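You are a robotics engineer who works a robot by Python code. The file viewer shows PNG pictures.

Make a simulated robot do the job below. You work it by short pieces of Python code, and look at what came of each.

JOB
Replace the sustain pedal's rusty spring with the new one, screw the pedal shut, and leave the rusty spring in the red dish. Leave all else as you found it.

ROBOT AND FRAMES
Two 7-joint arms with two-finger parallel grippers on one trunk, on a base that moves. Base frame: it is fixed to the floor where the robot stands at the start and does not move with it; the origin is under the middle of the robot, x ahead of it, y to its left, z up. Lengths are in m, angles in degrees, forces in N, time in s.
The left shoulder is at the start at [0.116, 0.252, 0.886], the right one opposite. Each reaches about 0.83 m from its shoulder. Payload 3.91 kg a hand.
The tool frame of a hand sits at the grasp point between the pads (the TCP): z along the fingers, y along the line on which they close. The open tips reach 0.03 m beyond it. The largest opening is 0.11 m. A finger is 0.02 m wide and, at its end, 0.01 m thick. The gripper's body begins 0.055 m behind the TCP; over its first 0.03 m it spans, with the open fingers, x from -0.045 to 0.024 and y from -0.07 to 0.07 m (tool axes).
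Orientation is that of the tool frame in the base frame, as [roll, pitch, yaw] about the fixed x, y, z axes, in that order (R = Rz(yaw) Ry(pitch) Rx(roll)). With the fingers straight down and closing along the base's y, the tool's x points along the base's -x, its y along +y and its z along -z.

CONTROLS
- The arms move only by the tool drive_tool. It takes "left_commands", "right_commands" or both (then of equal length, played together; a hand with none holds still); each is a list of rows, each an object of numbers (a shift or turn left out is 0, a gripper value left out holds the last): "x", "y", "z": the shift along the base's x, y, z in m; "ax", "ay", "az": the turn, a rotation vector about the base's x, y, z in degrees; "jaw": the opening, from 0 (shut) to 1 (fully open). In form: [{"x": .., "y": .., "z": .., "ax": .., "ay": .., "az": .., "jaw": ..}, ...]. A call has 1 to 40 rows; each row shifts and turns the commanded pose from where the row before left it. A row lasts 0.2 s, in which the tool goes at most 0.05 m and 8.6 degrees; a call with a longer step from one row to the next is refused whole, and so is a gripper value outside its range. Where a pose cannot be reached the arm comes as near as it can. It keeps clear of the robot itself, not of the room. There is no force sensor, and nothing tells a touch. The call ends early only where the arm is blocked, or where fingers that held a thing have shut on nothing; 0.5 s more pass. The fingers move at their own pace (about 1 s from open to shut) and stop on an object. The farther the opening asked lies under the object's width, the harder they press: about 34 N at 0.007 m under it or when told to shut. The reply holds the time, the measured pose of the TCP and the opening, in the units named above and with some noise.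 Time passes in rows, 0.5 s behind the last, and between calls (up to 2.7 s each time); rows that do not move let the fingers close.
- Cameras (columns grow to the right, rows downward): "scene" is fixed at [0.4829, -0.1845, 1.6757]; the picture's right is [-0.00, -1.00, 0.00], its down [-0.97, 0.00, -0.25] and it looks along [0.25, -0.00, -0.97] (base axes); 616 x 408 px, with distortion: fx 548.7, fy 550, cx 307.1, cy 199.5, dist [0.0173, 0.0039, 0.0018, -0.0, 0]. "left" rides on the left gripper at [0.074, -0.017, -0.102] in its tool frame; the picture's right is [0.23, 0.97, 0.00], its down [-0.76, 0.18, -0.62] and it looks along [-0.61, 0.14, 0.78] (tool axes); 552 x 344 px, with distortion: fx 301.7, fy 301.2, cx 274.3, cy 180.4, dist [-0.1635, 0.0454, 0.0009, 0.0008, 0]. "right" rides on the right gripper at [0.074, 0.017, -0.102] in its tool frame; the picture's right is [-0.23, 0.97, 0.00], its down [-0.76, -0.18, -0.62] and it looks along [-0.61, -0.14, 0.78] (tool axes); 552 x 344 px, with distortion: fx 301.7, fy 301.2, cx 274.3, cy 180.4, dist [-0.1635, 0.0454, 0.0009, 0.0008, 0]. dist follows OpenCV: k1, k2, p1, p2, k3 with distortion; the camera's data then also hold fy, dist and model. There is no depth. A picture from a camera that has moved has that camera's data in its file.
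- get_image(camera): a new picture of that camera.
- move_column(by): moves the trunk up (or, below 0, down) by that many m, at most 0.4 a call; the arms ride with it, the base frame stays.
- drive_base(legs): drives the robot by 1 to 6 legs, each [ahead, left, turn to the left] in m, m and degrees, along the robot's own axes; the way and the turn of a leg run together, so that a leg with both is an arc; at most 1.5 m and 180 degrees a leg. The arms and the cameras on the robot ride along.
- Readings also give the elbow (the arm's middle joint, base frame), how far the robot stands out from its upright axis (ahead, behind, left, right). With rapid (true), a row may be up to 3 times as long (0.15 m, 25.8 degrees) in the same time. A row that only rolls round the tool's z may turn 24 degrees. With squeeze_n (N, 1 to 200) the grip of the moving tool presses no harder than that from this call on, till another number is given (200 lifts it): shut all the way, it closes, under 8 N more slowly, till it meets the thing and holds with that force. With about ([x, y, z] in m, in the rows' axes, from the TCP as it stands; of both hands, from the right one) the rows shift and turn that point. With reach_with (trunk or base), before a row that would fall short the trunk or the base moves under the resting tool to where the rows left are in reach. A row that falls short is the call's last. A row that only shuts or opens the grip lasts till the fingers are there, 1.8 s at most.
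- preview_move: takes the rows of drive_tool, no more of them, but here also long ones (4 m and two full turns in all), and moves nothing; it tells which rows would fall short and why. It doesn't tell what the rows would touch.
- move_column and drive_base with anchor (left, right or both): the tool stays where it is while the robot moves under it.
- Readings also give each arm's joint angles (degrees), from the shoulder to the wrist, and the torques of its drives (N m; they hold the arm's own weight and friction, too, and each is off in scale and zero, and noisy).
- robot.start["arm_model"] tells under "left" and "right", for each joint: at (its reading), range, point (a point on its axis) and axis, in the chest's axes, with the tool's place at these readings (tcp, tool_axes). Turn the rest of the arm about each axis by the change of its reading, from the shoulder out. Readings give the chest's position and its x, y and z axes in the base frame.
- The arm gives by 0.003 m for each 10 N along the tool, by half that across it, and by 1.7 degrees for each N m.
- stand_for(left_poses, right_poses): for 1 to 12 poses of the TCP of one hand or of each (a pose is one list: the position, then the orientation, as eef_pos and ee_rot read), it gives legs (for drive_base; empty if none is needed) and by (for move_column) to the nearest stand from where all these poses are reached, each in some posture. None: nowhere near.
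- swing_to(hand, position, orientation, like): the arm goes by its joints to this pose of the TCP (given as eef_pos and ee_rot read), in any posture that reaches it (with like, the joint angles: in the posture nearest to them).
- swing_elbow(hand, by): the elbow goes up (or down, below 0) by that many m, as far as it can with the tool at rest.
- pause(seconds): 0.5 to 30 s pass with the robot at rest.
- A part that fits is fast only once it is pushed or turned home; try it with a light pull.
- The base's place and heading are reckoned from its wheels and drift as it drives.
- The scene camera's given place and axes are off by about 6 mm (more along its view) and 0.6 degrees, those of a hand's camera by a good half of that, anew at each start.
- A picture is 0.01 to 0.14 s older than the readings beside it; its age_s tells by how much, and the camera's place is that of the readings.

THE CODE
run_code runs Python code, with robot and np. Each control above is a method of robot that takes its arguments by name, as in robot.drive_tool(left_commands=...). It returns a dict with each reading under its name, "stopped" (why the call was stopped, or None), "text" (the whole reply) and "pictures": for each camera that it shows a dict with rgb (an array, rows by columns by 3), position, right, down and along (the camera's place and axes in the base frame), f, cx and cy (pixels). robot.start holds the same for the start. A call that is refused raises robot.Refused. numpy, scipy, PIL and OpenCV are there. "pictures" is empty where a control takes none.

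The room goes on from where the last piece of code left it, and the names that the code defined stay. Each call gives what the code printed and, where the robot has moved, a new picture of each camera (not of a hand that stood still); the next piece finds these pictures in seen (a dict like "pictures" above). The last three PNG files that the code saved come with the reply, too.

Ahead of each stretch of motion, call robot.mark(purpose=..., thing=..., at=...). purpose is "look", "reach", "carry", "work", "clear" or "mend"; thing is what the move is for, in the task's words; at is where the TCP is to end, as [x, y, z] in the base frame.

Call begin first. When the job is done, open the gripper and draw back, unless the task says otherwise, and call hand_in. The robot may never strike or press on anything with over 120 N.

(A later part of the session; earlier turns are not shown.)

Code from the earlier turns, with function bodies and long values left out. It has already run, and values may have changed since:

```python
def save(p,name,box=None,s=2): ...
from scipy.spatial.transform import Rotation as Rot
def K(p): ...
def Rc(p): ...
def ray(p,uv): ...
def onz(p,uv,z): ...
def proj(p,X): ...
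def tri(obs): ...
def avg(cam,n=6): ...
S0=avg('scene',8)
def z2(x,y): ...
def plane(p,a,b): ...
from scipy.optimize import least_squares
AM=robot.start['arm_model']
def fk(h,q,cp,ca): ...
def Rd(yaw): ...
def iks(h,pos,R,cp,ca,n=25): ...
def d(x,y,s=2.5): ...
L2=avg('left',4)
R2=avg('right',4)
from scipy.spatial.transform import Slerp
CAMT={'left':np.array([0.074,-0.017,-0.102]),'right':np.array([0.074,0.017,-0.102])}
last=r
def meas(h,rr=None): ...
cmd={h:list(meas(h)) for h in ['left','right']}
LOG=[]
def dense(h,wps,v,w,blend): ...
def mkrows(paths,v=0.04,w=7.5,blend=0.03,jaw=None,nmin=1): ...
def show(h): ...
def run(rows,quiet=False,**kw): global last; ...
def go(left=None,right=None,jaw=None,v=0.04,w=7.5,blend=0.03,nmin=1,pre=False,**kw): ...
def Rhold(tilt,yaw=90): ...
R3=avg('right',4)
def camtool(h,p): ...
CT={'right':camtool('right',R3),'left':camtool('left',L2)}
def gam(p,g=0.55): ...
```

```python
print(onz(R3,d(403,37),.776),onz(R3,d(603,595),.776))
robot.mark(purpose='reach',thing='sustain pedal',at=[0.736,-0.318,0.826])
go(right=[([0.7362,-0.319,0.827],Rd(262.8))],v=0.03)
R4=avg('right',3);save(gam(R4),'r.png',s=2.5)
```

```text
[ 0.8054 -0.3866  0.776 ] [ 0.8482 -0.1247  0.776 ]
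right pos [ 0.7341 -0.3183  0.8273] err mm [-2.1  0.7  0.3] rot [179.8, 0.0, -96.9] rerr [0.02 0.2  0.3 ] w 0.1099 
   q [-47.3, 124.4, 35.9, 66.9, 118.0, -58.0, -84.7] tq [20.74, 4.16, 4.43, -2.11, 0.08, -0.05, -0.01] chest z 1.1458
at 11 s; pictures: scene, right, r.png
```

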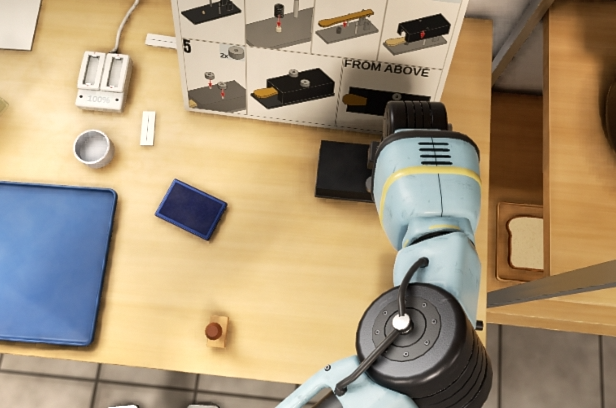

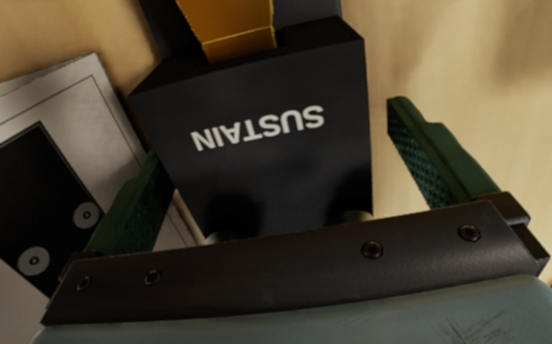

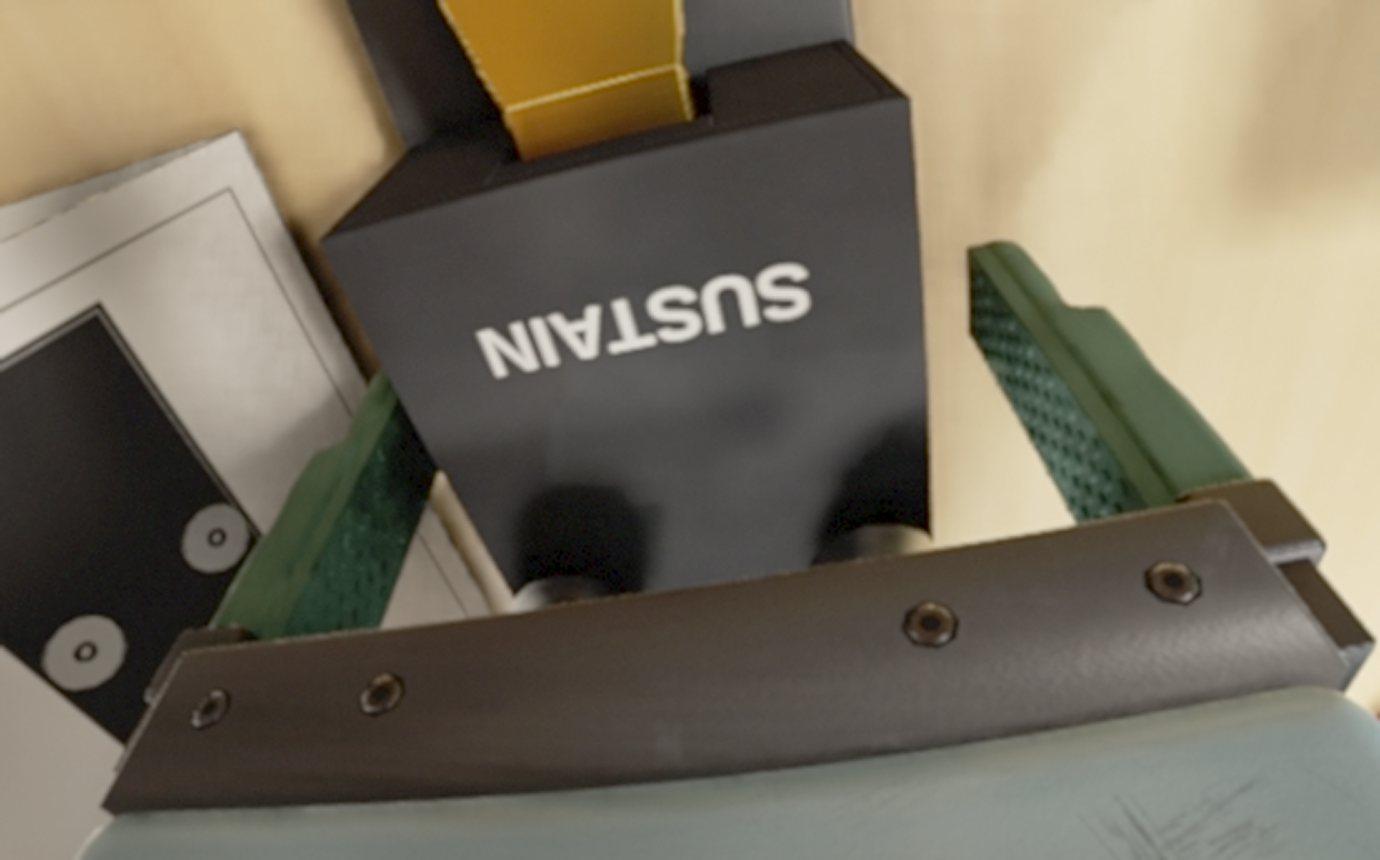

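```python
def grip(h,wd,quiet=False,**kw): return run({h:[dict(jaw=float(np.clip(wd/0.11,0,1)))]},quiet=quiet,**kw)
def Rhold(tilt,yaw=0): return Rot.from_euler('z',yaw,degrees=True).as_matrix()@Rot.from_euler('x',-tilt,degrees=True).as_matrix()@Rd(270)
print('fr',tri([(R4,d(322,243)),(R3,d(488,75))]),'nr',tri([(R4,d(909,97)),(R3,d(805,1))]))
grip('right',0)
HOME=[cmd['right'][0].copy(),cmd['right'][1].copy()]
R5=avg('right',3);save(gam(R5),'r.png',s=2.5)
go(right=[([0.73,-0.315,0.89],None),([0.61,0.293,0.89],Rd(270)),([0.61,0.293,0.845],None)],left=[([0.61,0.48,0.95],Rhold(65))],blend=0.04,pre=True)
```

```text
fr (array([ 0.7673, -0.3711,  0.8369]), [0.0004, 0.0004]) nr (array([ 0.6907, -0.3621,  0.8396]), [0.0003, 0.0003])
right pos [ 0.7347 -0.3187  0.8263] err mm [-1.5  0.3 -0.7] rot [179.9, 0.0, -97.4] rerr [ 0.01  0.1  -0.2 ] w 0.0794 
   q [-47.3, 124.4, 35.8, 66.8, 118.1, -57.9, -84.2] tq [18.82, 4.34, 3.98, -2.75, 0.45, -1.36, -0.2] chest z 1.1458
20 rows: right hand would fall short: row 14, 15, 16, 17, 18, 19 (row 14: joint 1, 2 at its end (1 is at the shoulder); short by 0.015 m and 0.0 degrees; another posture of the arm reaches the last pose; with reach_with the robot looks for a place from which the rows are in reach)
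at 12 s; pictures: scene, right, r.png
```

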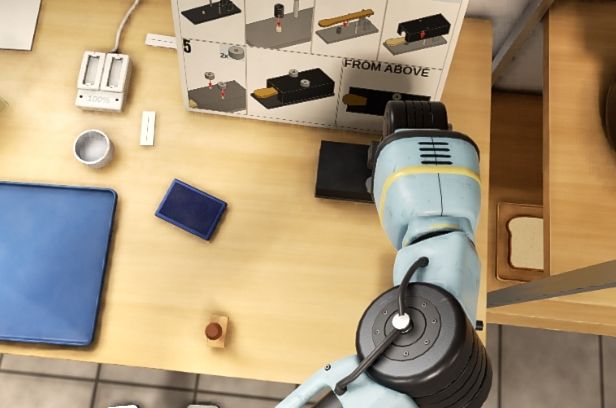

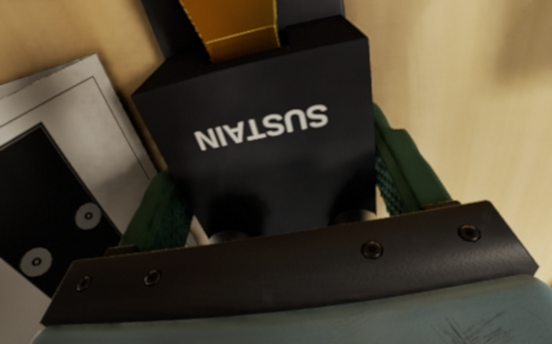

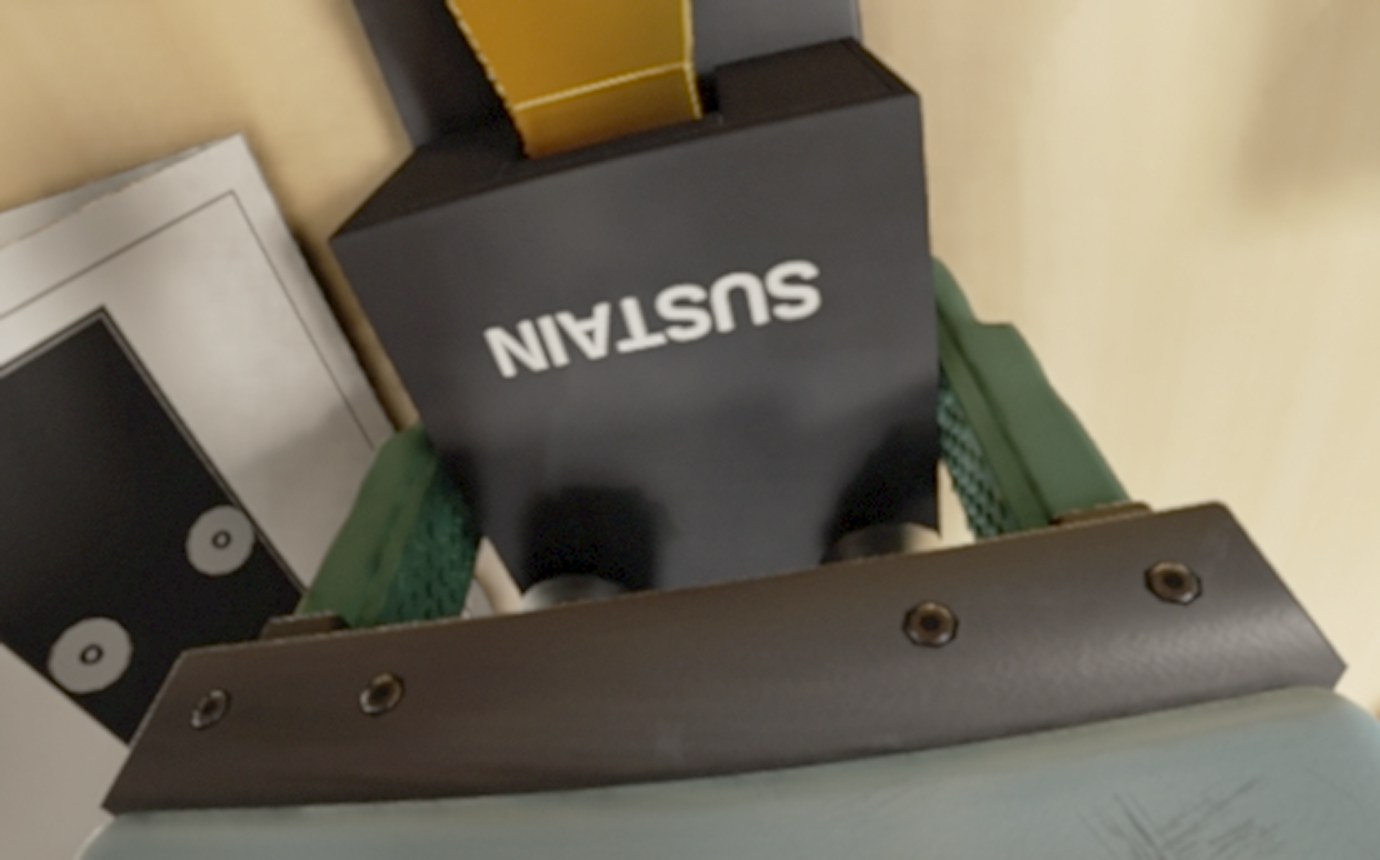

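```python
robot.mark(purpose='carry',thing='sustain pedal',at=[0.61,0.293,0.83])
go(right=[(HOME[0]+[0,0,0.008],None)],v=0.004)
R6=avg('right',3);save(gam(R6),'r.png',s=2.5)
```

```text
right pos [ 0.7348 -0.3202  0.8305] err mm [-1.4 -1.2 -4.5] rot [179.8, -0.2, -97.5] rerr [-0.17  0.22 -0.3 ] w 0.0794 
   q [-46.3, 124.2, 35.5, 67.5, 117.5, -58.4, -83.7] tq [27.97, 6.48, 7.74, -4.25, 0.26, -0.2, -0.04] chest z 1.1458
at 14 s; pictures: scene, right, r.png
```

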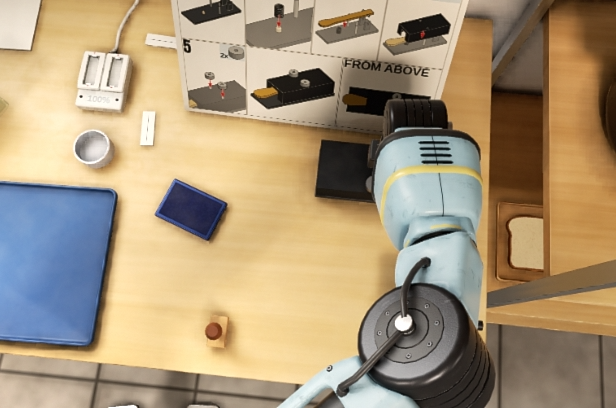

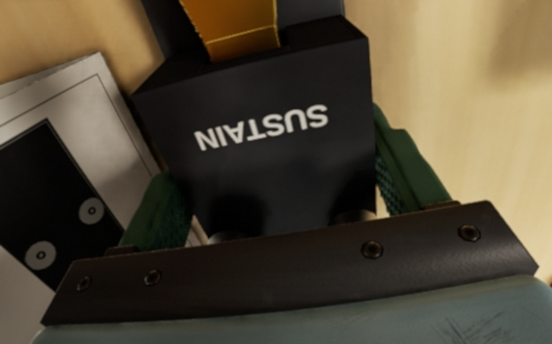

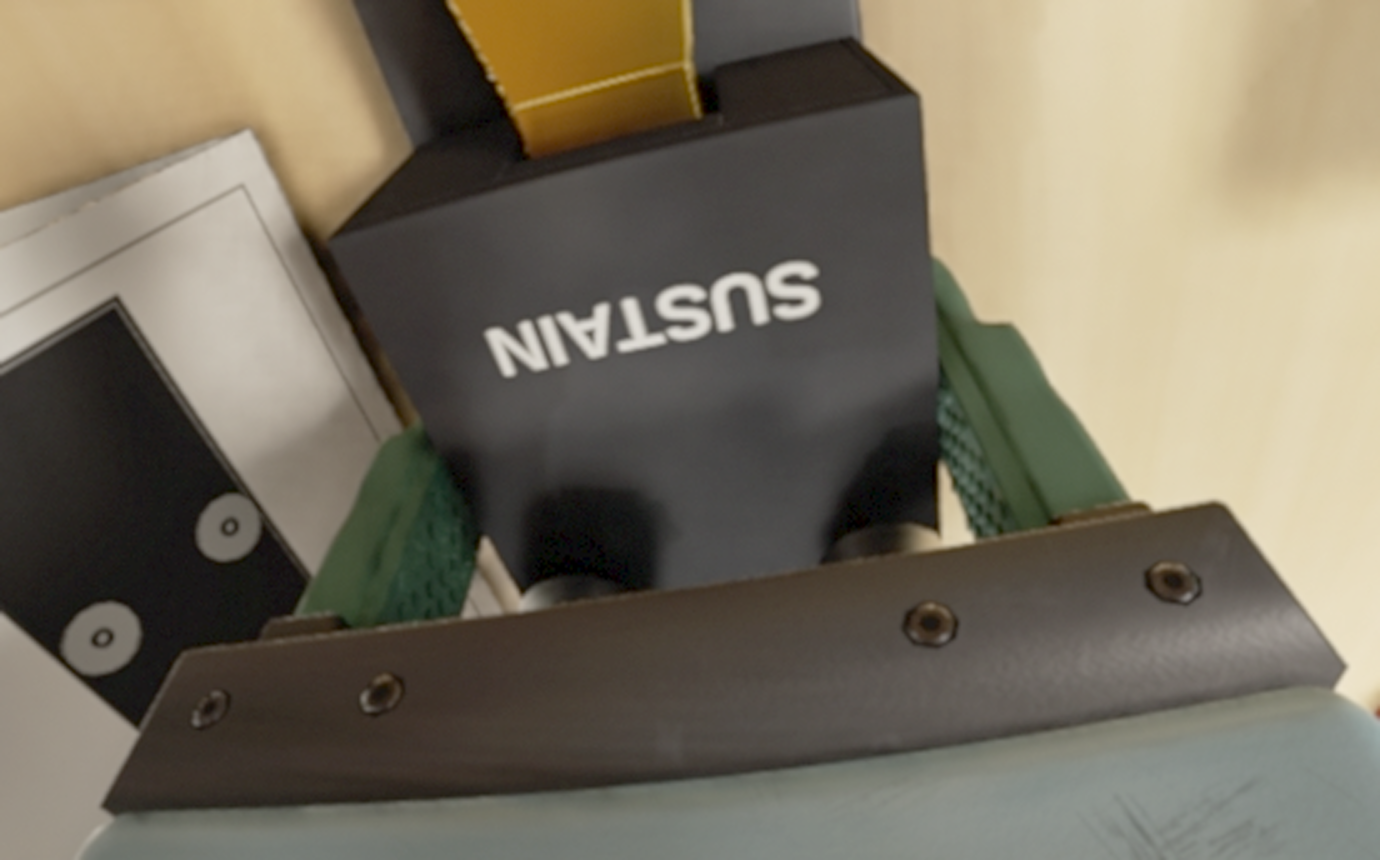

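```python
def chest(): return np.array(last['chest position']),np.array(last['chest axes'])
def ikn(h,pos,R,q0,wt=None):
    rg=np.array(AM[h]['range']);cp,ca=chest();q0=np.array(q0,float);wt=np.ones(7)*0.002 if wt is None else np.array(wt)
    def f(q):
        p,Rq,_=fk(h,q,cp,ca);return np.r_[(p-pos)*100,Rot.from_matrix(Rq@R.T).as_rotvec()*20,(q-q0)*wt]
    s=least_squares(f,np.clip(q0,rg[:,0]+.1,rg[:,1]-.1),bounds=(rg[:,0],rg[:,1]));return s.x,np.linalg.norm(s.fun[:6])
def sim(h,qa,qb,n=9):
    cp,ca=chest()
    for t in np.linspace(0,1,n):
        p,R,pts=fk(h,qa+(qb-qa)*t,cp,ca);print(round(t,2),p,Rot.from_matrix(R@Rd(270).T).as_rotvec(degrees=True).round(0),'elbow',pts[3].round(2))
qn=np.array(last['right_joint angles'])
for A,B,qq in [([.72,-.3,.92],[.61,.29,.91],[110,0,-95,90,85,-85,0]),([.64,-.2,.9],[.6,-.05,.9],[80,55,-72,119,67,-84,-30]),([.68,-.26,.9],[.6,.05,.9],[90,35,-80,110,67,-84,-20])]:
    qa,e=ikn('right',np.array(A),Rd(265),qn);qb,e2=ikn('right',np.array(B),Rd(270),qq);print(qa.round(0),qb.round(0),e,e2);sim('right',qa,qb)
```

```text
[-29. 119.  33.  80. 112. -68. -79.] [114.   4. -93.  99.  86. -87.   4.] 0.0005441073722378165 0.00017835372479145604
0.0 [ 0.72 -0.3   0.92] [ 0.  0. -5.] elbow [ 0.43 -0.3   1.21]
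0.12 [ 0.6403 -0.3786  0.908 ] [  3.   0. -27.] elbow [ 0.35 -0.34  1.19]
0.25 [ 0.5857 -0.3735  0.847 ] [ 12.   4. -42.] elbow [ 0.3  -0.35  1.13]
0.38 [ 0.5832 -0.2916  0.7794] [ 23.  12. -49.] elbow [ 0.29 -0.34  1.05]
0.5 [ 0.62   -0.1566  0.7495] [ 31.  19. -46.] elbow [ 0.34 -0.31  0.98]
0.62 [ 0.6575 -0.0019  0.7725] [ 33.  25. -36.] elbow [ 0.42 -0.25  0.95]
0.75 [0.6643 0.1388 0.8283] [ 28.  24. -22.] elbow [ 0.51 -0.18  0.96]
0.88 [0.6392 0.2398 0.881 ] [ 16.  16. -10.] elbow [ 0.57 -0.1   1.03]
1.0 [0.61 0.29 0.91] [-0.  0.  0.] elbow [ 0.6  -0.02  1.12]
[-23. 109.  34. 111.  96. -69. -52.] [ 88.  63. -66. 128.  79. -96. -28.] 0.0015161310259969687 0.0002350297687906343
0.0 [ 0.64 -0.2   0.9 ] [ 0.  0. -5.] elbow [ 0.38 -0.33  1.2 ]
0.12 [ 0.6124 -0.2328  0.905 ] [ -1.   0. -12.] elbow [ 0.34 -0.34  1.19]
0.25 [ 0.5883 -0.2436  0.8993] [ -0.   1. -17.] elbow [ 0.32 -0.35  1.17]
0.38 [ 0.573  -0.2338  0.8875] [  2.   2. -20.] elbow [ 0.3  -0.35  1.14]
0.5 [ 0.5683 -0.2072  0.8759] [  5.   4. -20.] elbow [ 0.3  -0.35  1.11]
0.62 [ 0.5724 -0.1693  0.8698] [  6.   4. -17.] elbow [ 0.32 -0.35  1.08]
0.75 [ 0.5813 -0.1263  0.8721] [  7.   4. -13.] elbow [ 0.35 -0.34  1.06]
0.88 [ 0.5912 -0.0846  0.8828] [ 5.  3. -7.] elbow [ 0.39 -0.32  1.05]
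1.0 [ 0.6  -0.05  0.9 ] [ 0. -0.  0.] elbow [ 0.43 -0.31  1.06]
[-25. 114.  31.  95. 103. -66. -67.] [ 97.  46. -76. 127.  78. -97. -12.] 0.0011047588740746804 0.0002998468778435668
0.0 [ 0.68 -0.26  0.9 ] [ 0.  0. -5.] elbow [ 0.4  -0.32  1.21]
0.12 [ 0.6307 -0.298   0.8996] [  0.   2. -16.] elbow [ 0.35 -0.34  1.2 ]
0.25 [ 0.5919 -0.2978  0.8798] [  3.   4. -24.] elbow [ 0.31 -0.35  1.16]
0.38 [ 0.5729 -0.2633  0.8534] [  8.   7. -28.] elbow [ 0.3  -0.35  1.12]
0.5 [ 0.5731 -0.2036  0.8344] [ 12.  10. -28.] elbow [ 0.31 -0.35  1.07]
0.62 [ 0.584  -0.1305  0.8318] [ 14.  11. -24.] elbow [ 0.34 -0.33  1.03]
0.75 [ 0.5952 -0.0569  0.8461] [ 13.  10. -17.] elbow [ 0.39 -0.31  1.02]
0.88 [0.6004 0.006  0.8712] [ 8.  7. -8.] elbow [ 0.45 -0.28  1.02]
1.0 [0.6  0.05 0.9 ] [0. 0. 0.] elbow [ 0.51 -0.24  1.06]
at 14 s; pictures: none, as the robot has not moved
```

```python
robot.mark(purpose='carry',thing='sustain pedal',at=[0.61,0.293,0.83])
kw=dict(right=[([0.73,-0.315,0.90],None),([0.65,-0.13,0.945],Rd(268))],left=[([0.61,0.52,0.90],Rhold(78))],blend=0.04,w=8)
go(pre=True,**kw)
rows=mkrows({'left':kw['left'],'right':kw['right']},w=8,blend=0.04)
t=robot.preview_move(left_commands=rows['left'],right_commands=rows['right'])['text']
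if 'every row' in t:
    run(rows)
    qn=np.array(last['right_joint angles'])
    for B,qq in [([.62,0.03,.945],[100,50,-80,125,80,-90,-20]),([.62,0.1,.945],[110,35,-90,120,85,-90,-10])]:
        qb,e2=ikn('right',np.array(B),Rd(270),qq);print(qb.round(0),e2);sim('right',qn,qb)
```

```text
16 rows: every row is in reach
left pos [0.6096 0.52   0.902 ] err mm [-0.4  0.   2. ] rot [-179.8, -77.9, -90.2] rerr [ 0.1  -0.04 -0.  ] w 0.1101 
   q [78.4, 78.0, -80.1, 101.9, -14.5, 61.0, -112.4] tq [8.81, 7.59, 7.0, 2.87, 0.76, 0.34, 0.11] chest z 1.1457
right pos [ 0.6508 -0.1328  0.9447] err mm [ 0.8 -2.8 -0.3] rot [179.9, 0.1, -92.2] rerr [ 0.1  0.1 -0.2] w 0.0794 
   q [-17.4, 121.7, 31.5, 114.4, 104.6, -66.1, -46.8] tq [21.19, 10.1, 9.93, -2.61, 0.37, -0.06, -0.15] chest z 1.1457
[106.  49. -78. 124.  86. -97. -16.] 0.00016792518545646987
0.0 [ 0.651  -0.1325  0.9453] [ 0.  0. -2.] elbow [ 0.42 -0.3   1.25]
0.12 [ 0.624  -0.1956  0.9556] [ -0.  -1. -14.] elbow [ 0.36 -0.33  1.24]
0.25 [ 0.5964 -0.2225  0.9458] [  3.   0. -24.] elbow [ 0.32 -0.34  1.21]
0.38 [ 0.5809 -0.2143  0.9246] [  8.   2. -29.] elbow [ 0.3  -0.35  1.16]
0.5 [ 0.5811 -0.1776  0.9052] [ 13.   5. -29.] elbow [ 0.31 -0.35  1.11]
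0.62 [ 0.5918 -0.123   0.8975] [ 15.   7. -25.] elbow [ 0.34 -0.34  1.07]
0.75 [ 0.6047 -0.0628  0.9042] [ 14.   7. -17.] elbow [ 0.39 -0.32  1.05]
0.88 [ 0.614  -0.0088  0.9217] [ 9.  5. -8.] elbow [ 0.45 -0.29  1.06]
1.0 [0.62  0.03  0.945] [ 0. -0.  0.] elbow [ 0.51 -0.25  1.1 ]
[114.  37. -87. 120.  89. -92.  -7.] 7.011853477667785e-05
0.0 [ 0.651  -0.1325  0.9453] [ 0.  0. -2.] elbow [ 0.42 -0.3   1.25]
0.12 [ 0.6235 -0.1992  0.9524] [  1.  -1. -17.] elbow [ 0.35 -0.33  1.24]
0.25 [ 0.5973 -0.221   0.9355] [  7.   0. -28.] elbow [ 0.31 -0.35  1.19]
0.38 [ 0.5876 -0.1992  0.9084] [ 14.   3. -33.] elbow [ 0.3  -0.35  1.13]
0.5 [ 0.5952 -0.1437  0.8891] [ 20.   7. -33.] elbow [ 0.32 -0.35  1.08]
0.62 [ 0.6096 -0.0698  0.8876] [ 22.   9. -27.] elbow [ 0.37 -0.33  1.04]
0.75 [0.6192 0.0051 0.9022] [ 20.  10. -18.] elbow [ 0.44 -0.29  1.04]
0.88 [0.6204 0.0653 0.9236] [13.  7. -8.] elbow [ 0.5  -0.25  1.06]
1.0 [0.62  0.1   0.945] [ 0. -0.  0.] elbow [ 0.55 -0.2   1.12]
at 17 s; pictures: scene, right, left
```

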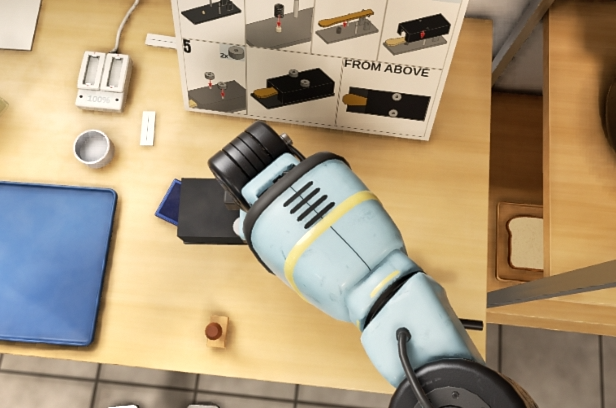

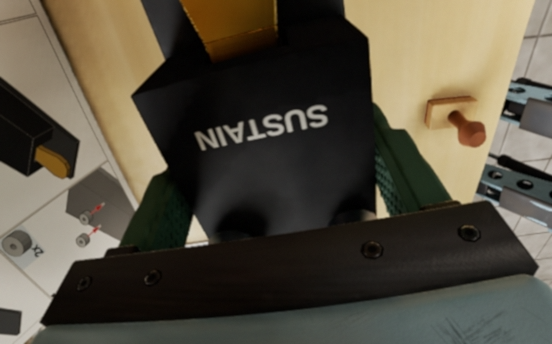

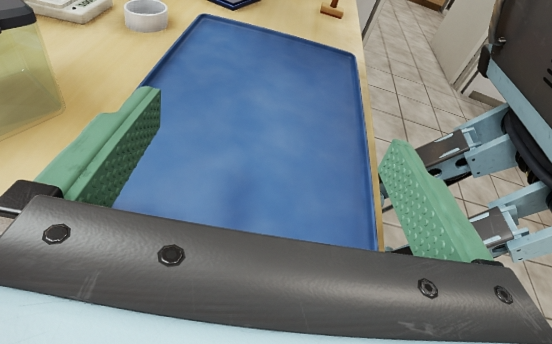

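```python
PB=np.array([[x,y,z] for x in [-0.12,0.125] for y in [-.043,.043] for z in [0.052]])
def sim2(h,qa,qb,n=9):
    cp,ca=chest()
    for t in np.linspace(0,1,n):
        p,R,pts=fk(h,qa+(qb-qa)*t,cp,ca);W=PB@R.T+p
        print(round(t,2),p.round(3),Rot.from_matrix(R@Rd(270).T).as_rotvec(degrees=True).round(0),'min',W.min(0).round(3),'max',W.max(0).round(3))
for A,B,qq in [([.62,-.02,.97],[.61,0.08,.97],[110,45,-80,125,80,-90,-20]),([.62,0.02,.98],[.61,0.15,.97],[125,30,-100,120,95,-85,-10])]:
    qa,e=ikn('right',np.array(A),Rd(270),qn);qb,e2=ikn('right',np.array(B),Rd(270),qq);print(qa.round(0),qb.round(0),e,e2);sim2('right',qa,qb)
    go(right=[(A,Rd(270))],pre=True)
```

```text
[-18. 135.  39. 125. 109. -62. -30.] [112.  41. -80. 124.  91. -97.  -8.] 0.00042208787576975427 0.0002703173320002453
0.0 [ 0.62 -0.02  0.97] [0. 0. 0.] min [ 0.577 -0.145  0.918] max [0.663 0.1   0.918]
0.12 [ 0.618 -0.115  0.995] [ -1.  -4. -16.] min [ 0.544 -0.248  0.939] max [0.696 0.011 0.947]
0.25 [ 0.597 -0.17   0.994] [  3.  -4. -29.] min [ 0.503 -0.299  0.931] max [ 0.697 -0.043  0.952]
0.38 [ 0.582 -0.181  0.971] [ 10.  -1. -37.] min [ 0.477 -0.298  0.898] max [ 0.691 -0.053  0.941]
0.5 [ 0.582 -0.151  0.946] [ 16.   3. -37.] min [ 0.475 -0.257  0.859] max [ 0.691 -0.021  0.931]
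0.62 [ 0.593 -0.093  0.933] [ 20.   6. -32.] min [ 0.489 -0.195  0.838] max [0.693 0.042 0.928]
0.75 [ 0.604 -0.024  0.936] [ 19.   8. -22.] min [ 0.512 -0.13   0.843] max [0.687 0.114 0.931]
0.88 [0.609 0.038 0.951] [ 12.   6. -11.] min [ 0.538 -0.078  0.87 ] max [0.67  0.172 0.93 ]
1.0 [0.61 0.08 0.97] [ 0. -0.  0.] min [ 0.567 -0.045  0.918] max [0.653 0.2   0.918]
5 rows: every row is in reach
[-19. 141.  43. 124. 112. -61. -25.] [127.  28. -97. 118.  97. -84.  -2.] 0.0005108044362056315 0.00012522420953709688
0.0 [0.62 0.02 0.98] [0. 0. 0.] min [ 0.577 -0.105  0.928] max [0.663 0.14  0.928]
0.12 [ 0.632 -0.097  1.015] [  1.  -6. -21.] min [ 0.552 -0.229  0.955] max [0.72  0.031 0.971]
0.25 [ 0.614 -0.166  1.014] [  8.  -6. -37.] min [ 0.513 -0.286  0.94 ] max [ 0.726 -0.041  0.985]
0.38 [ 0.602 -0.175  0.984] [ 18.  -3. -46.] min [ 0.494 -0.273  0.894] max [ 0.724 -0.052  0.974]
0.5 [ 0.61  -0.126  0.954] [ 28.   3. -45.] min [ 0.5   -0.207  0.848] max [ 0.73  -0.002  0.965]
0.62 [ 0.625 -0.04   0.944] [ 32.   9. -37.] min [ 0.516 -0.117  0.832] max [0.733 0.09  0.967]
0.75 [0.627 0.052 0.954] [ 29.  12. -24.] min [ 0.53  -0.035  0.843] max [0.713 0.188 0.973]
0.88 [0.616 0.122 0.965] [ 18.   9. -10.] min [0.543 0.015 0.872] max [0.675 0.257 0.958]
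1.0 [0.61 0.15 0.97] [0. 0. 0.] min [0.567 0.025 0.918] max [0.653 0.27  0.918]
6 rows: every row is in reach
at 17 s; pictures: scene
```

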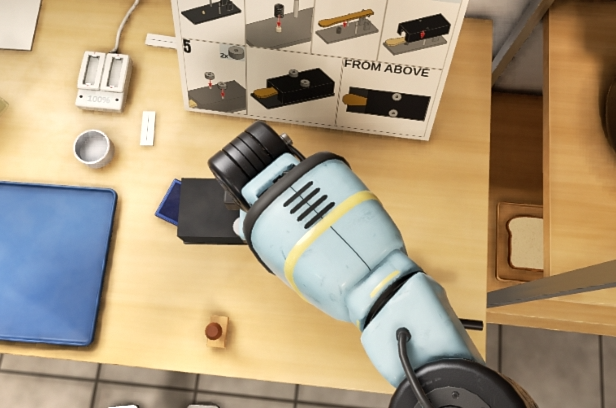

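```python
PB2=np.array([[x,y,0.052] for x in np.linspace(-0.12,0.125,8) for y in [-.043,0,.043]])
boxes=[([.46,-.39,.77],[.55,-.29,.895]),([.47,-.065,.77],[.53,-.02,.84]),([0,-1,0],[2,1,.79])]
def score(qa,qb):
    cp,ca=chest();cl=1;tl=0;zmin=9
    for t in np.linspace(0,1,15):
        p,R,pts=fk('right',qa+(qb-qa)*t,cp,ca);W=PB2@R.T+p;zmin=min(zmin,p[2])
        for lo,hi in boxes: cl=min(cl,np.linalg.norm(W-np.clip(W,lo,hi),axis=1).min())
        tl=max(tl,np.degrees(np.arccos(-R[2,2])))
    return round(cl,3),round(tl),round(zmin,3)
res=[]
for x in [.6,.64]:
  for y in [-.1,-.03,.04]:
    for z in [.95,1.0]:
      for j1 in [90,105,120]:
        qb,e=ikn('right',np.array([x,y,z]),Rd(270),[j1,55,-j1+25,122,85,-95,-20],wt=[.05]+[.001]*6)
        if e<.02: res.append((score(qn,qb),(x,y,z),qb.round(0)))
for a in sorted(res,key=lambda a:-a[0][0])[:16]: print(a)
```

```text
((np.float64(0.007), 7, np.float64(0.945)), (0.6, -0.1, 1.0), array([  90.,   67.,  -48.,  126.,   92., -109.,  -35.]))
((np.float64(0.001), 8, np.float64(0.945)), (0.6, -0.1, 1.0), array([ 105.,   71.,  -66.,  126.,   94., -103.,  -35.]))
((np.float64(0.0), 6, np.float64(0.932)), (0.6, -0.1, 0.95), array([  90.,   70.,  -59.,  127.,   86., -100.,  -36.]))
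((np.float64(0.0), 7, np.float64(0.929)), (0.6, -0.1, 0.95), array([105.,  72., -76., 127.,  89., -94., -36.]))
((np.float64(0.0), 10, np.float64(0.925)), (0.6, -0.1, 0.95), array([120.,  73., -93., 127.,  91., -90., -36.]))
((np.float64(0.0), 11, np.float64(0.945)), (0.6, -0.1, 1.0), array([120.,  72., -83., 126.,  97., -97., -36.]))
((np.float64(0.0), 10, np.float64(0.916)), (0.6, -0.03, 0.95), array([  90.,   58.,  -58.,  129.,   84., -105.,  -24.]))
((np.float64(0.0), 12, np.float64(0.917)), (0.6, -0.03, 0.95), array([105.,  61., -76., 129.,  88., -97., -23.]))
((np.float64(0.0), 15, np.float64(0.915)), (0.6, -0.03, 0.95), array([120.,  62., -93., 129.,  91., -89., -23.]))
((np.float64(0.0), 12, np.float64(0.945)), (0.6, -0.03, 1.0), array([  91.,   54.,  -48.,  128.,   90., -115.,  -22.]))
((np.float64(0.0), 13, np.float64(0.945)), (0.6, -0.03, 1.0), array([ 105.,   59.,  -66.,  128.,   94., -105.,  -22.]))
((np.float64(0.0), 16, np.float64(0.945)), (0.6, -0.03, 1.0), array([120.,  61., -83., 128.,  97., -97., -23.]))
((np.float64(0.0), 15, np.float64(0.896)), (0.6, 0.04, 0.95), array([  90.,   44.,  -59.,  128.,   82., -111.,  -13.]))
((np.float64(0.0), 17, np.float64(0.902)), (0.6, 0.04, 0.95), array([105.,  48., -76., 128.,  87., -99., -12.]))
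((np.float64(0.0), 21, np.float64(0.905)), (0.6, 0.04, 0.95), array([120.,  49., -93., 128.,  91., -88., -12.]))
((np.float64(0.0), 18, np.float64(0.93)), (0.6, 0.04, 1.0), array([ 105.,   46.,  -66.,  127.,   93., -107.,  -11.]))
at 17 s; pictures: none, as the robot has not moved
```

```python
for A in [[.62,-.05,1.0],[.61,-.03,1.0],[.61,-.05,1.02]]:
    qa,e=ikn('right',np.array(A),Rd(270),qn+[5,0,0,0,0,0,0])
    for B in [[.6,0.0,1.0],[.6,.04,1.0]]:
        qb,e=ikn('right',np.array(B),Rd(270),[105,55,-70,122,85,-95,-20],wt=[.05]+[.001]*6);print(A,B,score(qa,qb),qa.round(0),qb.round(0))
go(right=[([.615,-.04,1.0],Rd(270))])
qn=np.array(last['right_joint angles'])
for B in [[.6,0.0,1.0],[.6,.04,1.0],[.6,.04,.98]]:
    qb,e=ikn('right',np.array(B),Rd(270),[105,55,-70,122,85,-95,-20],wt=[.05]+[.001]*6);print(B,score(qn,qb),qb.round(0))
```

```text
[0.62, -0.05, 1.0] [0.6, 0.0, 1.0] (np.float64(0.014), 14, np.float64(0.969)) [-11. 130.  37. 124. 112. -67. -36.] [ 105.   54.  -66.  128.   94. -106.  -17.]
[0.62, -0.05, 1.0] [0.6, 0.04, 1.0] (np.float64(0.015), 17, np.float64(0.962)) [-11. 130.  37. 124. 112. -67. -36.] [ 105.   46.  -66.  127.   93. -107.  -11.]
[0.61, -0.03, 1.0] [0.6, 0.0, 1.0] (np.float64(0.02), 14, np.float64(0.972)) [-12. 132.  38. 126. 112. -65. -32.] [ 105.   54.  -66.  128.   94. -106.  -17.]
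[0.61, -0.03, 1.0] [0.6, 0.04, 1.0] (np.float64(0.022), 17, np.float64(0.965)) [-12. 132.  38. 126. 112. -65. -32.] [ 105.   46.  -66.  127.   93. -107.  -11.]
[0.61, -0.05, 1.02] [0.6, 0.0, 1.0] (np.float64(0.023), 14, np.float64(0.975)) [ -8. 129.  37. 125. 114. -70. -36.] [ 105.   54.  -66.  128.   94. -106.  -17.]
[0.61, -0.05, 1.02] [0.6, 0.04, 1.0] (np.float64(0.024), 17, np.float64(0.969)) [ -8. 129.  37. 125. 114. -70. -36.] [ 105.   46.  -66.  127.   93. -107.  -11.]
right pos [ 0.6125 -0.0418  0.9996] err mm [-2.5 -1.8 -0.4] rot [179.8, 0.0, -90.1] rerr [ 0.   0.2 -0.1] w 0.0794 
   q [-12.2, 130.0, 38.3, 125.0, 111.7, -67.2, -33.8] tq [19.93, 7.67, 8.83, -3.64, 0.32, 0.04, -0.01] chest z 1.1457
[0.6, 0.0, 1.0] (np.float64(0.017), 14, np.float64(0.97)) [ 105.   54.  -66.  128.   94. -106.  -17.]
[0.6, 0.04, 1.0] (np.float64(0.018), 17, np.float64(0.963)) [ 105.   46.  -66.  127.   93. -107.  -11.]
[0.6, 0.04, 0.98] (np.float64(0.011), 17, np.float64(0.951)) [ 105.   47.  -70.  128.   90. -104.  -11.]
at 19 s; pictures: scene, right
```

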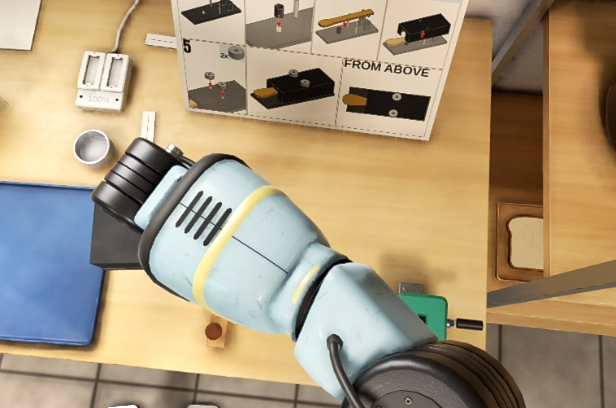

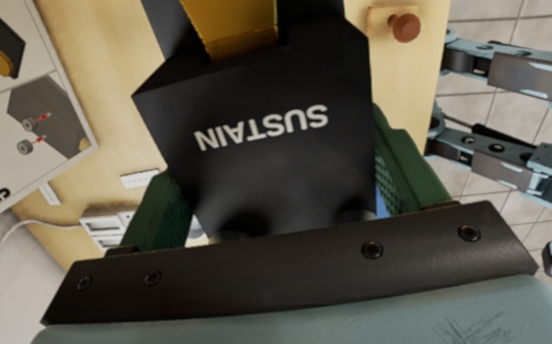

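```python
res=[]
for x in [.6,.66,.7]:
  for y in [0,.06]:
    for z in [1.0,1.05]:
      for j1 in [105,120]:
       for yw in [270,290]:
        qb,e=ikn('right',np.array([x,y,z]),Rd(yw),[j1,55,-j1+25,122,85,-95,-20],wt=[.05]+[.001]*6)
        if e<.02: res.append((score(qn,qb),(x,y,z,yw),qb.round(0)))
for a in sorted(res,key=lambda a:-a[0][0])[:32]: print([float(b) for b in a[0]],a[1],a[2])
```

```text
[0.041, 19.0, 1.0] (0.6, 0, 1.05, 290) [ 120.   54.  -73.  126.  103. -104.  -37.]
[0.039, 16.0, 1.0] (0.6, 0, 1.05, 290) [ 105.   50.  -56.  126.   99. -115.  -35.]
[0.036, 16.0, 1.0] (0.6, 0, 1.05, 270) [ 105.   50.  -56.  126.   99. -115.  -15.]
[0.036, 24.0, 0.994] (0.6, 0.06, 1.05, 290) [ 120.   43.  -74.  124.  102. -104.  -28.]
[0.035, 19.0, 1.0] (0.6, 0, 1.05, 270) [ 120.   54.  -73.  126.  103. -104.  -17.]
[0.034, 24.0, 0.994] (0.6, 0.06, 1.05, 270) [ 120.   43.  -74.  124.  102. -104.   -8.]
[0.028, 18.0, 0.973] (0.6, 0, 1.0, 290) [120.  56. -83. 128.  97. -96. -38.]
[0.028, 17.0, 0.989] (0.66, 0, 1.05, 270) [ 107.   46.  -59.  113.   93. -115.  -24.]
[0.028, 20.0, 0.99] (0.66, 0, 1.05, 270) [ 120.   49.  -75.  113.   99. -105.  -25.]
[0.027, 23.0, 0.966] (0.6, 0.06, 1.0, 290) [120.  45. -83. 126.  97. -96. -29.]
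[0.026, 17.0, 0.989] (0.66, 0, 1.05, 290) [ 107.   46.  -59.  113.   93. -115.  -44.]
[0.025, 23.0, 0.966] (0.6, 0.06, 1.0, 270) [120.  45. -83. 126.  97. -96.  -9.]
[0.024, 24.0, 0.983] (0.66, 0.06, 1.05, 290) [ 120.   40.  -76.  111.   98. -104.  -38.]
[0.023, 14.0, 0.97] (0.6, 0, 1.0, 290) [ 105.   54.  -66.  128.   94. -106.  -37.]
[0.023, 20.0, 0.99] (0.66, 0, 1.05, 290) [ 120.   49.  -75.  113.   99. -105.  -45.]
[0.023, 24.0, 0.983] (0.66, 0.06, 1.05, 270) [ 120.   40.  -76.  111.   98. -104.  -18.]
[0.021, 18.0, 0.973] (0.6, 0, 1.0, 270) [120.  56. -83. 128.  97. -96. -18.]
[0.018, 20.0, 0.962] (0.66, 0, 1.0, 270) [120.  51. -84. 115.  95. -97. -26.]
[0.018, 24.0, 0.955] (0.66, 0.06, 1.0, 290) [120.  42. -84. 113.  95. -96. -38.]
[0.017, 14.0, 0.97] (0.6, 0, 1.0, 270) [ 105.   54.  -66.  128.   94. -106.  -17.]
[0.017, 21.0, 0.98] (0.7, 0, 1.05, 290) [ 120.   45.  -76.  104.   96. -105.  -51.]
[0.016, 24.0, 0.955] (0.66, 0.06, 1.0, 270) [120.  42. -84. 113.  95. -96. -18.]
[0.016, 25.0, 0.972] (0.7, 0.06, 1.05, 290) [ 120.   37.  -76.  102.   96. -105.  -44.]
[0.015, 19.0, 0.959] (0.6, 0.06, 1.0, 270) [ 105.   42.  -66.  126.   92. -108.   -8.]
[0.015, 19.0, 0.959] (0.6, 0.06, 1.0, 290) [ 105.   42.  -66.  126.   92. -108.  -28.]
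[0.015, 25.0, 0.972] (0.7, 0.06, 1.05, 270) [ 120.   37.  -76.  102.   96. -105.  -24.]
[0.014, 20.0, 0.962] (0.66, 0, 1.0, 290) [120.  51. -84. 115.  95. -97. -46.]
[0.014, 25.0, 0.945] (0.7, 0.06, 1.0, 270) [120.  39. -85. 104.  94. -96. -24.]
[0.013, 21.0, 0.98] (0.7, 0, 1.05, 270) [ 120.   45.  -76.  104.   96. -105.  -31.]
[0.012, 19.0, 0.949] (0.66, 0.06, 1.0, 270) [ 105.   39.  -66.  113.   88. -109.  -18.]
[0.011, 15.0, 0.96] (0.66, 0, 1.0, 270) [ 105.   48.  -66.  115.   89. -107.  -25.]
[0.01, 21.0, 0.953] (0.7, 0, 1.0, 270) [120.  47. -85. 106.  94. -97. -31.]
at 19 s; pictures: none, as the robot has not moved
```

```python
robot.mark(purpose='carry',thing='sustain pedal',at=[0.61,0.293,0.83])
last=robot.swing_to(hand='right',position=[0.6,0.0,1.05],orientation=[180,0,-90],like=[113,52,-65,126,101,-109,-16])
cmd['right']=[np.array([0.6,0,1.05]),Rd(270)];print(last['stopped'],last['time']);show('right')
go(right=[([0.61,0.293,0.89],None),([0.61,0.293,0.845],None,0.02)],blend=0.03,pre=True)
```

```text
Traceback (most recent call last):
  File "code22", line 3, in <module>
    last=robot.swing_to(hand='right',position=[0.6,0.0,1.05],orientation=[180,0,-90],like=[113,52,-65,126,101,-109,-16])
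Refused: it found no way there; nothing moved
at 19 s; pictures: scene
```

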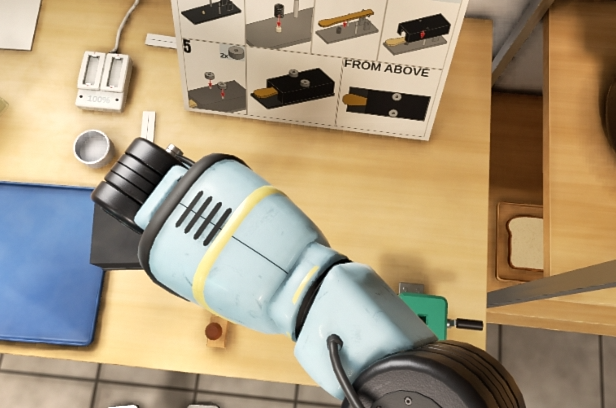

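```python
ql=np.array(last['left_joint angles'])
for dy in [0.2,0.24,0.27]:
    print('dy',dy)
    for p in [[.58,.32,.86],[.64,.32,.86],[.61,.32,.82],[.61,.32,.93]]:
        q,e=ikn('right',np.array(p)-[0,dy,0],Rd(270),qn);print('  R',p,q.round(0),round(e,3))
    go(right=[([.61,.29-dy,.88],None),([.61,.29-dy,.83],None),([.58,.32-dy,.89],None),([.58,.32-dy,.86],None),([.64,.32-dy,.89],None),([.61,.32-dy,.82],None),([.61,.32-dy,.93],None)],pre=True)
    for yw in [270,200]:
        q,e=ikn('left',np.array([.61,.255-dy,.82]),Rd(yw),[100,10,-95,90,-100,84,-10]);print('  L',q.round(0),round(e,3))
    go(left=[([.61,.4-dy,.9],Rd(270)),([.61,.255-dy,.9],None),([.61,.255-dy,.82],None)],right=[([.6,-.25,.95],None)],pre=True)
```

```text
dy 0.2
  R [0.58, 0.32, 0.86] [-64. 147.  74. 125.  80. -77.   3.] 0.005
  R [0.64, 0.32, 0.86] [-66. 147.  78. 113.  82. -78.  -9.] 0.483
  R [0.61, 0.32, 0.82] [-66. 147.  70. 118.  77. -71.  -3.] 0.842
  R [0.61, 0.32, 0.93] [-53. 147.  76. 121.  93. -79.  -4.] 0.005
14 rows: right hand would fall short: row 10 (row 10: joint 1, 2 at its end (1 is at the shoulder); short by 0.012 m and 0.0 degrees; another posture of the arm reaches the last pose; with reach_with the robot looks for a place from which the rows are in reach)
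  L [ 101.  -17.  -95.   70. -104.   84.   -2.] 0.001
  L [ 103.  -17.  -98.   70. -101.   82.  -72.] 0.002
18 rows: every row is in reach
dy 0.24
  R [0.58, 0.32, 0.86] [-45. 147.  53. 128.  85. -59.   1.] 0.002
  R [0.64, 0.32, 0.86] [-49. 147.  57. 115.  90. -63. -11.] 0.002
  R [0.61, 0.32, 0.82] [-54. 147.  56. 119.  82. -61.  -4.] 0.002
  R [0.61, 0.32, 0.93] [-34. 147.  54. 124. 101. -61. -10.] 0.001
14 rows: every row is in reach
  L [  96.  -23.  -90.   60. -110.   86.   -6.] 0.578
  L [  96.  -23.  -90.   60. -110.   86.  -76.] 0.58
18 rows: left hand would fall short: row 15 (row 15: the arm would meet the robot's body; short by 0.037 m and 0.0 degrees; no clear posture reaches the last pose from here; it does with the base -0.071 m ahead and -0.071 to the left; it does with the tool turned by [-11.0, -11.0, 0.0] degrees about the base axes; with reach_with the robot looks for a place from which the rows are in reach)
dy 0.27
  R [0.58, 0.32, 0.86] [-37. 147.  42. 129.  87. -51.  -3.] 0.001
  R [0.64, 0.32, 0.86] [-41. 147.  46. 117.  94. -54. -15.] 0.001
  R [0.61, 0.32, 0.82] [-46. 147.  45. 121.  84. -52.  -6.] 0.001
  R [0.61, 0.32, 0.93] [-26. 147.  43. 125. 105. -54. -16.] 0.001
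13 rows: every row is in reach
  L [  96.  -23.  -90.   61. -111.   83.   -5.] 2.715
  L [  96.  -23.  -90.   61. -111.   83.  -75.] 2.718
18 rows: left hand would fall short: row 14, 15 (row 14: the arm would meet the robot's body; short by 0.03 m and 0.0 degrees; no clear posture reaches the last pose from here; it does with the base 0.0 m ahead and -0.1 to the left; with reach_with the robot looks for a place from which the rows are in reach)
at 19 s; pictures: scene
```

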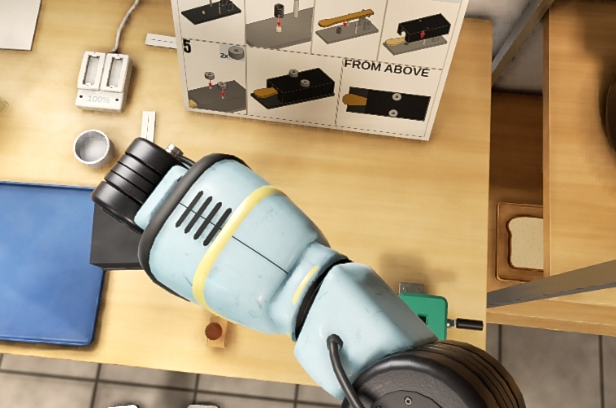

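```python
cands=[]
for B,j1,yw in [([.6,0.0,1.04],103,270),([.6,0.04,1.04],110,270),([.58,0,1.03],100,270),([.58,0,1.03],100,290),([.56,-0.03,1.03],92,280),([.55,-0.06,1.02],85,280)]:
    qb,e=ikn('right',np.array(B),Rd(yw),[j1,55,-j1+40,122,85,-95,-20],wt=[.05]+[.001]*6);sc=score(qn,qb);print(B,yw,qb.round(0),round(e,3),sc)
    if e<.02 and sc[0]>=0.028: cands.append((B,yw,qb))
robot.mark(purpose='carry',thing='sustain pedal',at=[0.61,0.293,0.83])
for B,yw,qb in cands:
    try:
        last=robot.swing_to(hand='right',position=B,orientation=[180,0,yw-360],like=[float(a) for a in qb])
        cmd['right']=[np.array(B),Rd(yw)];print('done',B,last['stopped'],last['time']);show('right');break
    except robot.Refused as ex: print(B,ex)
```

```text
[0.6, 0.0, 1.04] 270 [ 103.   50.  -55.  126.   97. -115.  -15.] 0.0 (np.float64(0.032), 15, np.float64(0.994))
[0.6, 0.04, 1.04] 270 [ 110.   45.  -64.  125.   99. -110.   -9.] 0.0 (np.float64(0.031), 19, np.float64(0.989))
[0.58, 0, 1.03] 270 [ 100.   51.  -53.  131.   98. -115.  -12.] 0.0 (np.float64(0.034), 14, np.float64(0.991))
[0.58, 0, 1.03] 290 [ 100.   51.  -53.  131.   98. -115.  -32.] 0.0 (np.float64(0.033), 14, np.float64(0.991))
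[0.56, -0.03, 1.03] 280 [  96.   57.  -48.  135.  100. -115.  -25.] 0.057 (np.float64(0.043), 11, np.float64(1.0))
[0.55, -0.06, 1.02] 280 [  88.   63.  -40.  137.   98. -115.  -30.] 0.051 (np.float64(0.047), 8, np.float64(1.0))
[0.6, 0.0, 1.04] it found no way there; nothing moved
[0.6, 0.04, 1.04] it found no way there; nothing moved
[0.58, 0, 1.03] it found no way there; nothing moved
[0.58, 0, 1.03] it found no way there; nothing moved
at 19 s; pictures: scene
```

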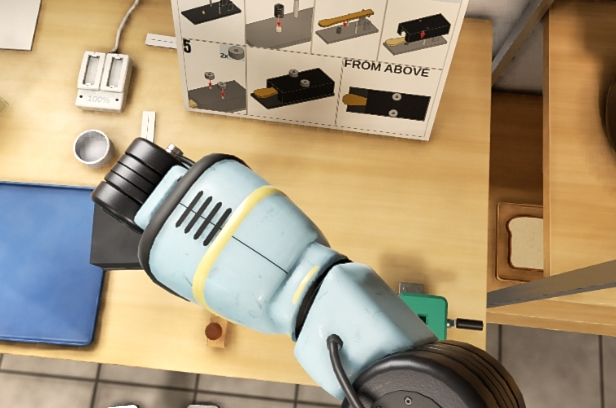

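```python
robot.mark(purpose='carry',thing='sustain pedal',at=[0.585,0.283,0.83])
last=robot.drive_base(legs=[[0,0.215,0]],anchor='left');print(last['text'])
for h in cmd: cmd[h]=list(meas(h))
go(right=[([0.585,0.283,0.89],Rd(270)),([0.585,0.283,0.85],None,0.02)],blend=0.03,pre=True)
```

```text
time: 33.2
left_eef_pos: [0.6099, 0.5218, 0.9016]
left_ee_rot: [179.8, -77.8, -90.0]
left_gripper_width: 0.1101
left_joint angles: [85.9, 56.0, -88.6, 116.0, -26.3, 26.2, -96.5]
left_joint torques: [12.63, 2.99, 6.53, 3.72, 0.39, 0.04, 0.17]
left_elbow: [0.4531, 0.9609, 1.0279]
right_eef_pos: [0.613, 0.1746, 0.999]
right_ee_rot: [179.7, 0.1, -90.4]
right_gripper_width: 0.0794
right_joint angles: [-12.1, 129.9, 38.4, 125.0, 111.8, -67.3, -33.9]
right_joint torques: [20.59, 6.94, 8.76, -3.51, 0.29, 0.03, -0.13]
right_elbow: [0.4297, -0.0467, 1.2989]
trunk travel left (down, up): [-0.399, 0.115]
robot x, y, heading: [0.205, 0.4561, -0.4]
stands out: [0.474, 0.291, 0.576, 0.575]
chest position: [0.254, 0.4497, 1.1448]
chest axes: [[0.8918, -0.0052, -0.4524], [0.0062, 1.0, 0.0009], [0.4524, -0.0036, 0.8918]]
8 rows: every row is in reach
at 33 s; pictures: scene, right
```

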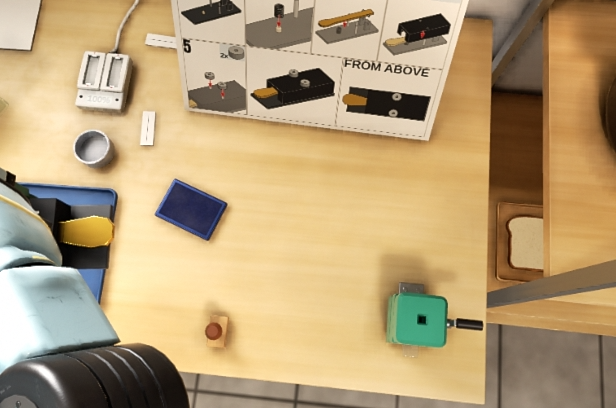

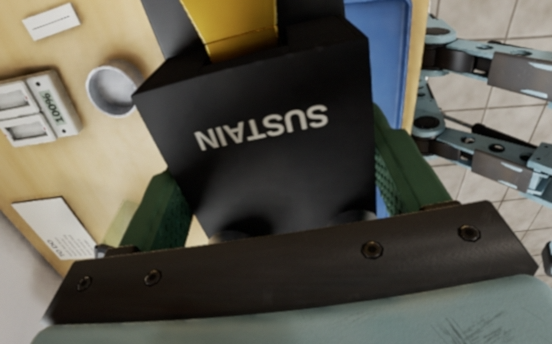

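```python
go(right=[([0.587,0.285,0.89],Rd(270)),([0.587,0.285,0.84],None,0.02)],blend=0.03)
La=avg('left',3);Sa=avg('scene',3);save(gam(La,.7),'l.png',s=2.5);save(gam(Sa,.7),'s.png',(0,150,200,380),s=4)
```

```text
right pos [0.5881 0.2862 0.8398] err mm [ 1.1  1.2 -0.2] rot [179.8, 0.0, -90.0] rerr [0.  0.2 0. ] w 0.0794 
   q [-48.9, 144.7, 52.9, 125.6, 82.7, -60.0, -2.0] tq [24.22, -0.96, 9.26, 1.23, 0.26, -0.03, -0.15] chest z 1.1441
at 35 s; pictures: scene, right, l.png, s.png
```

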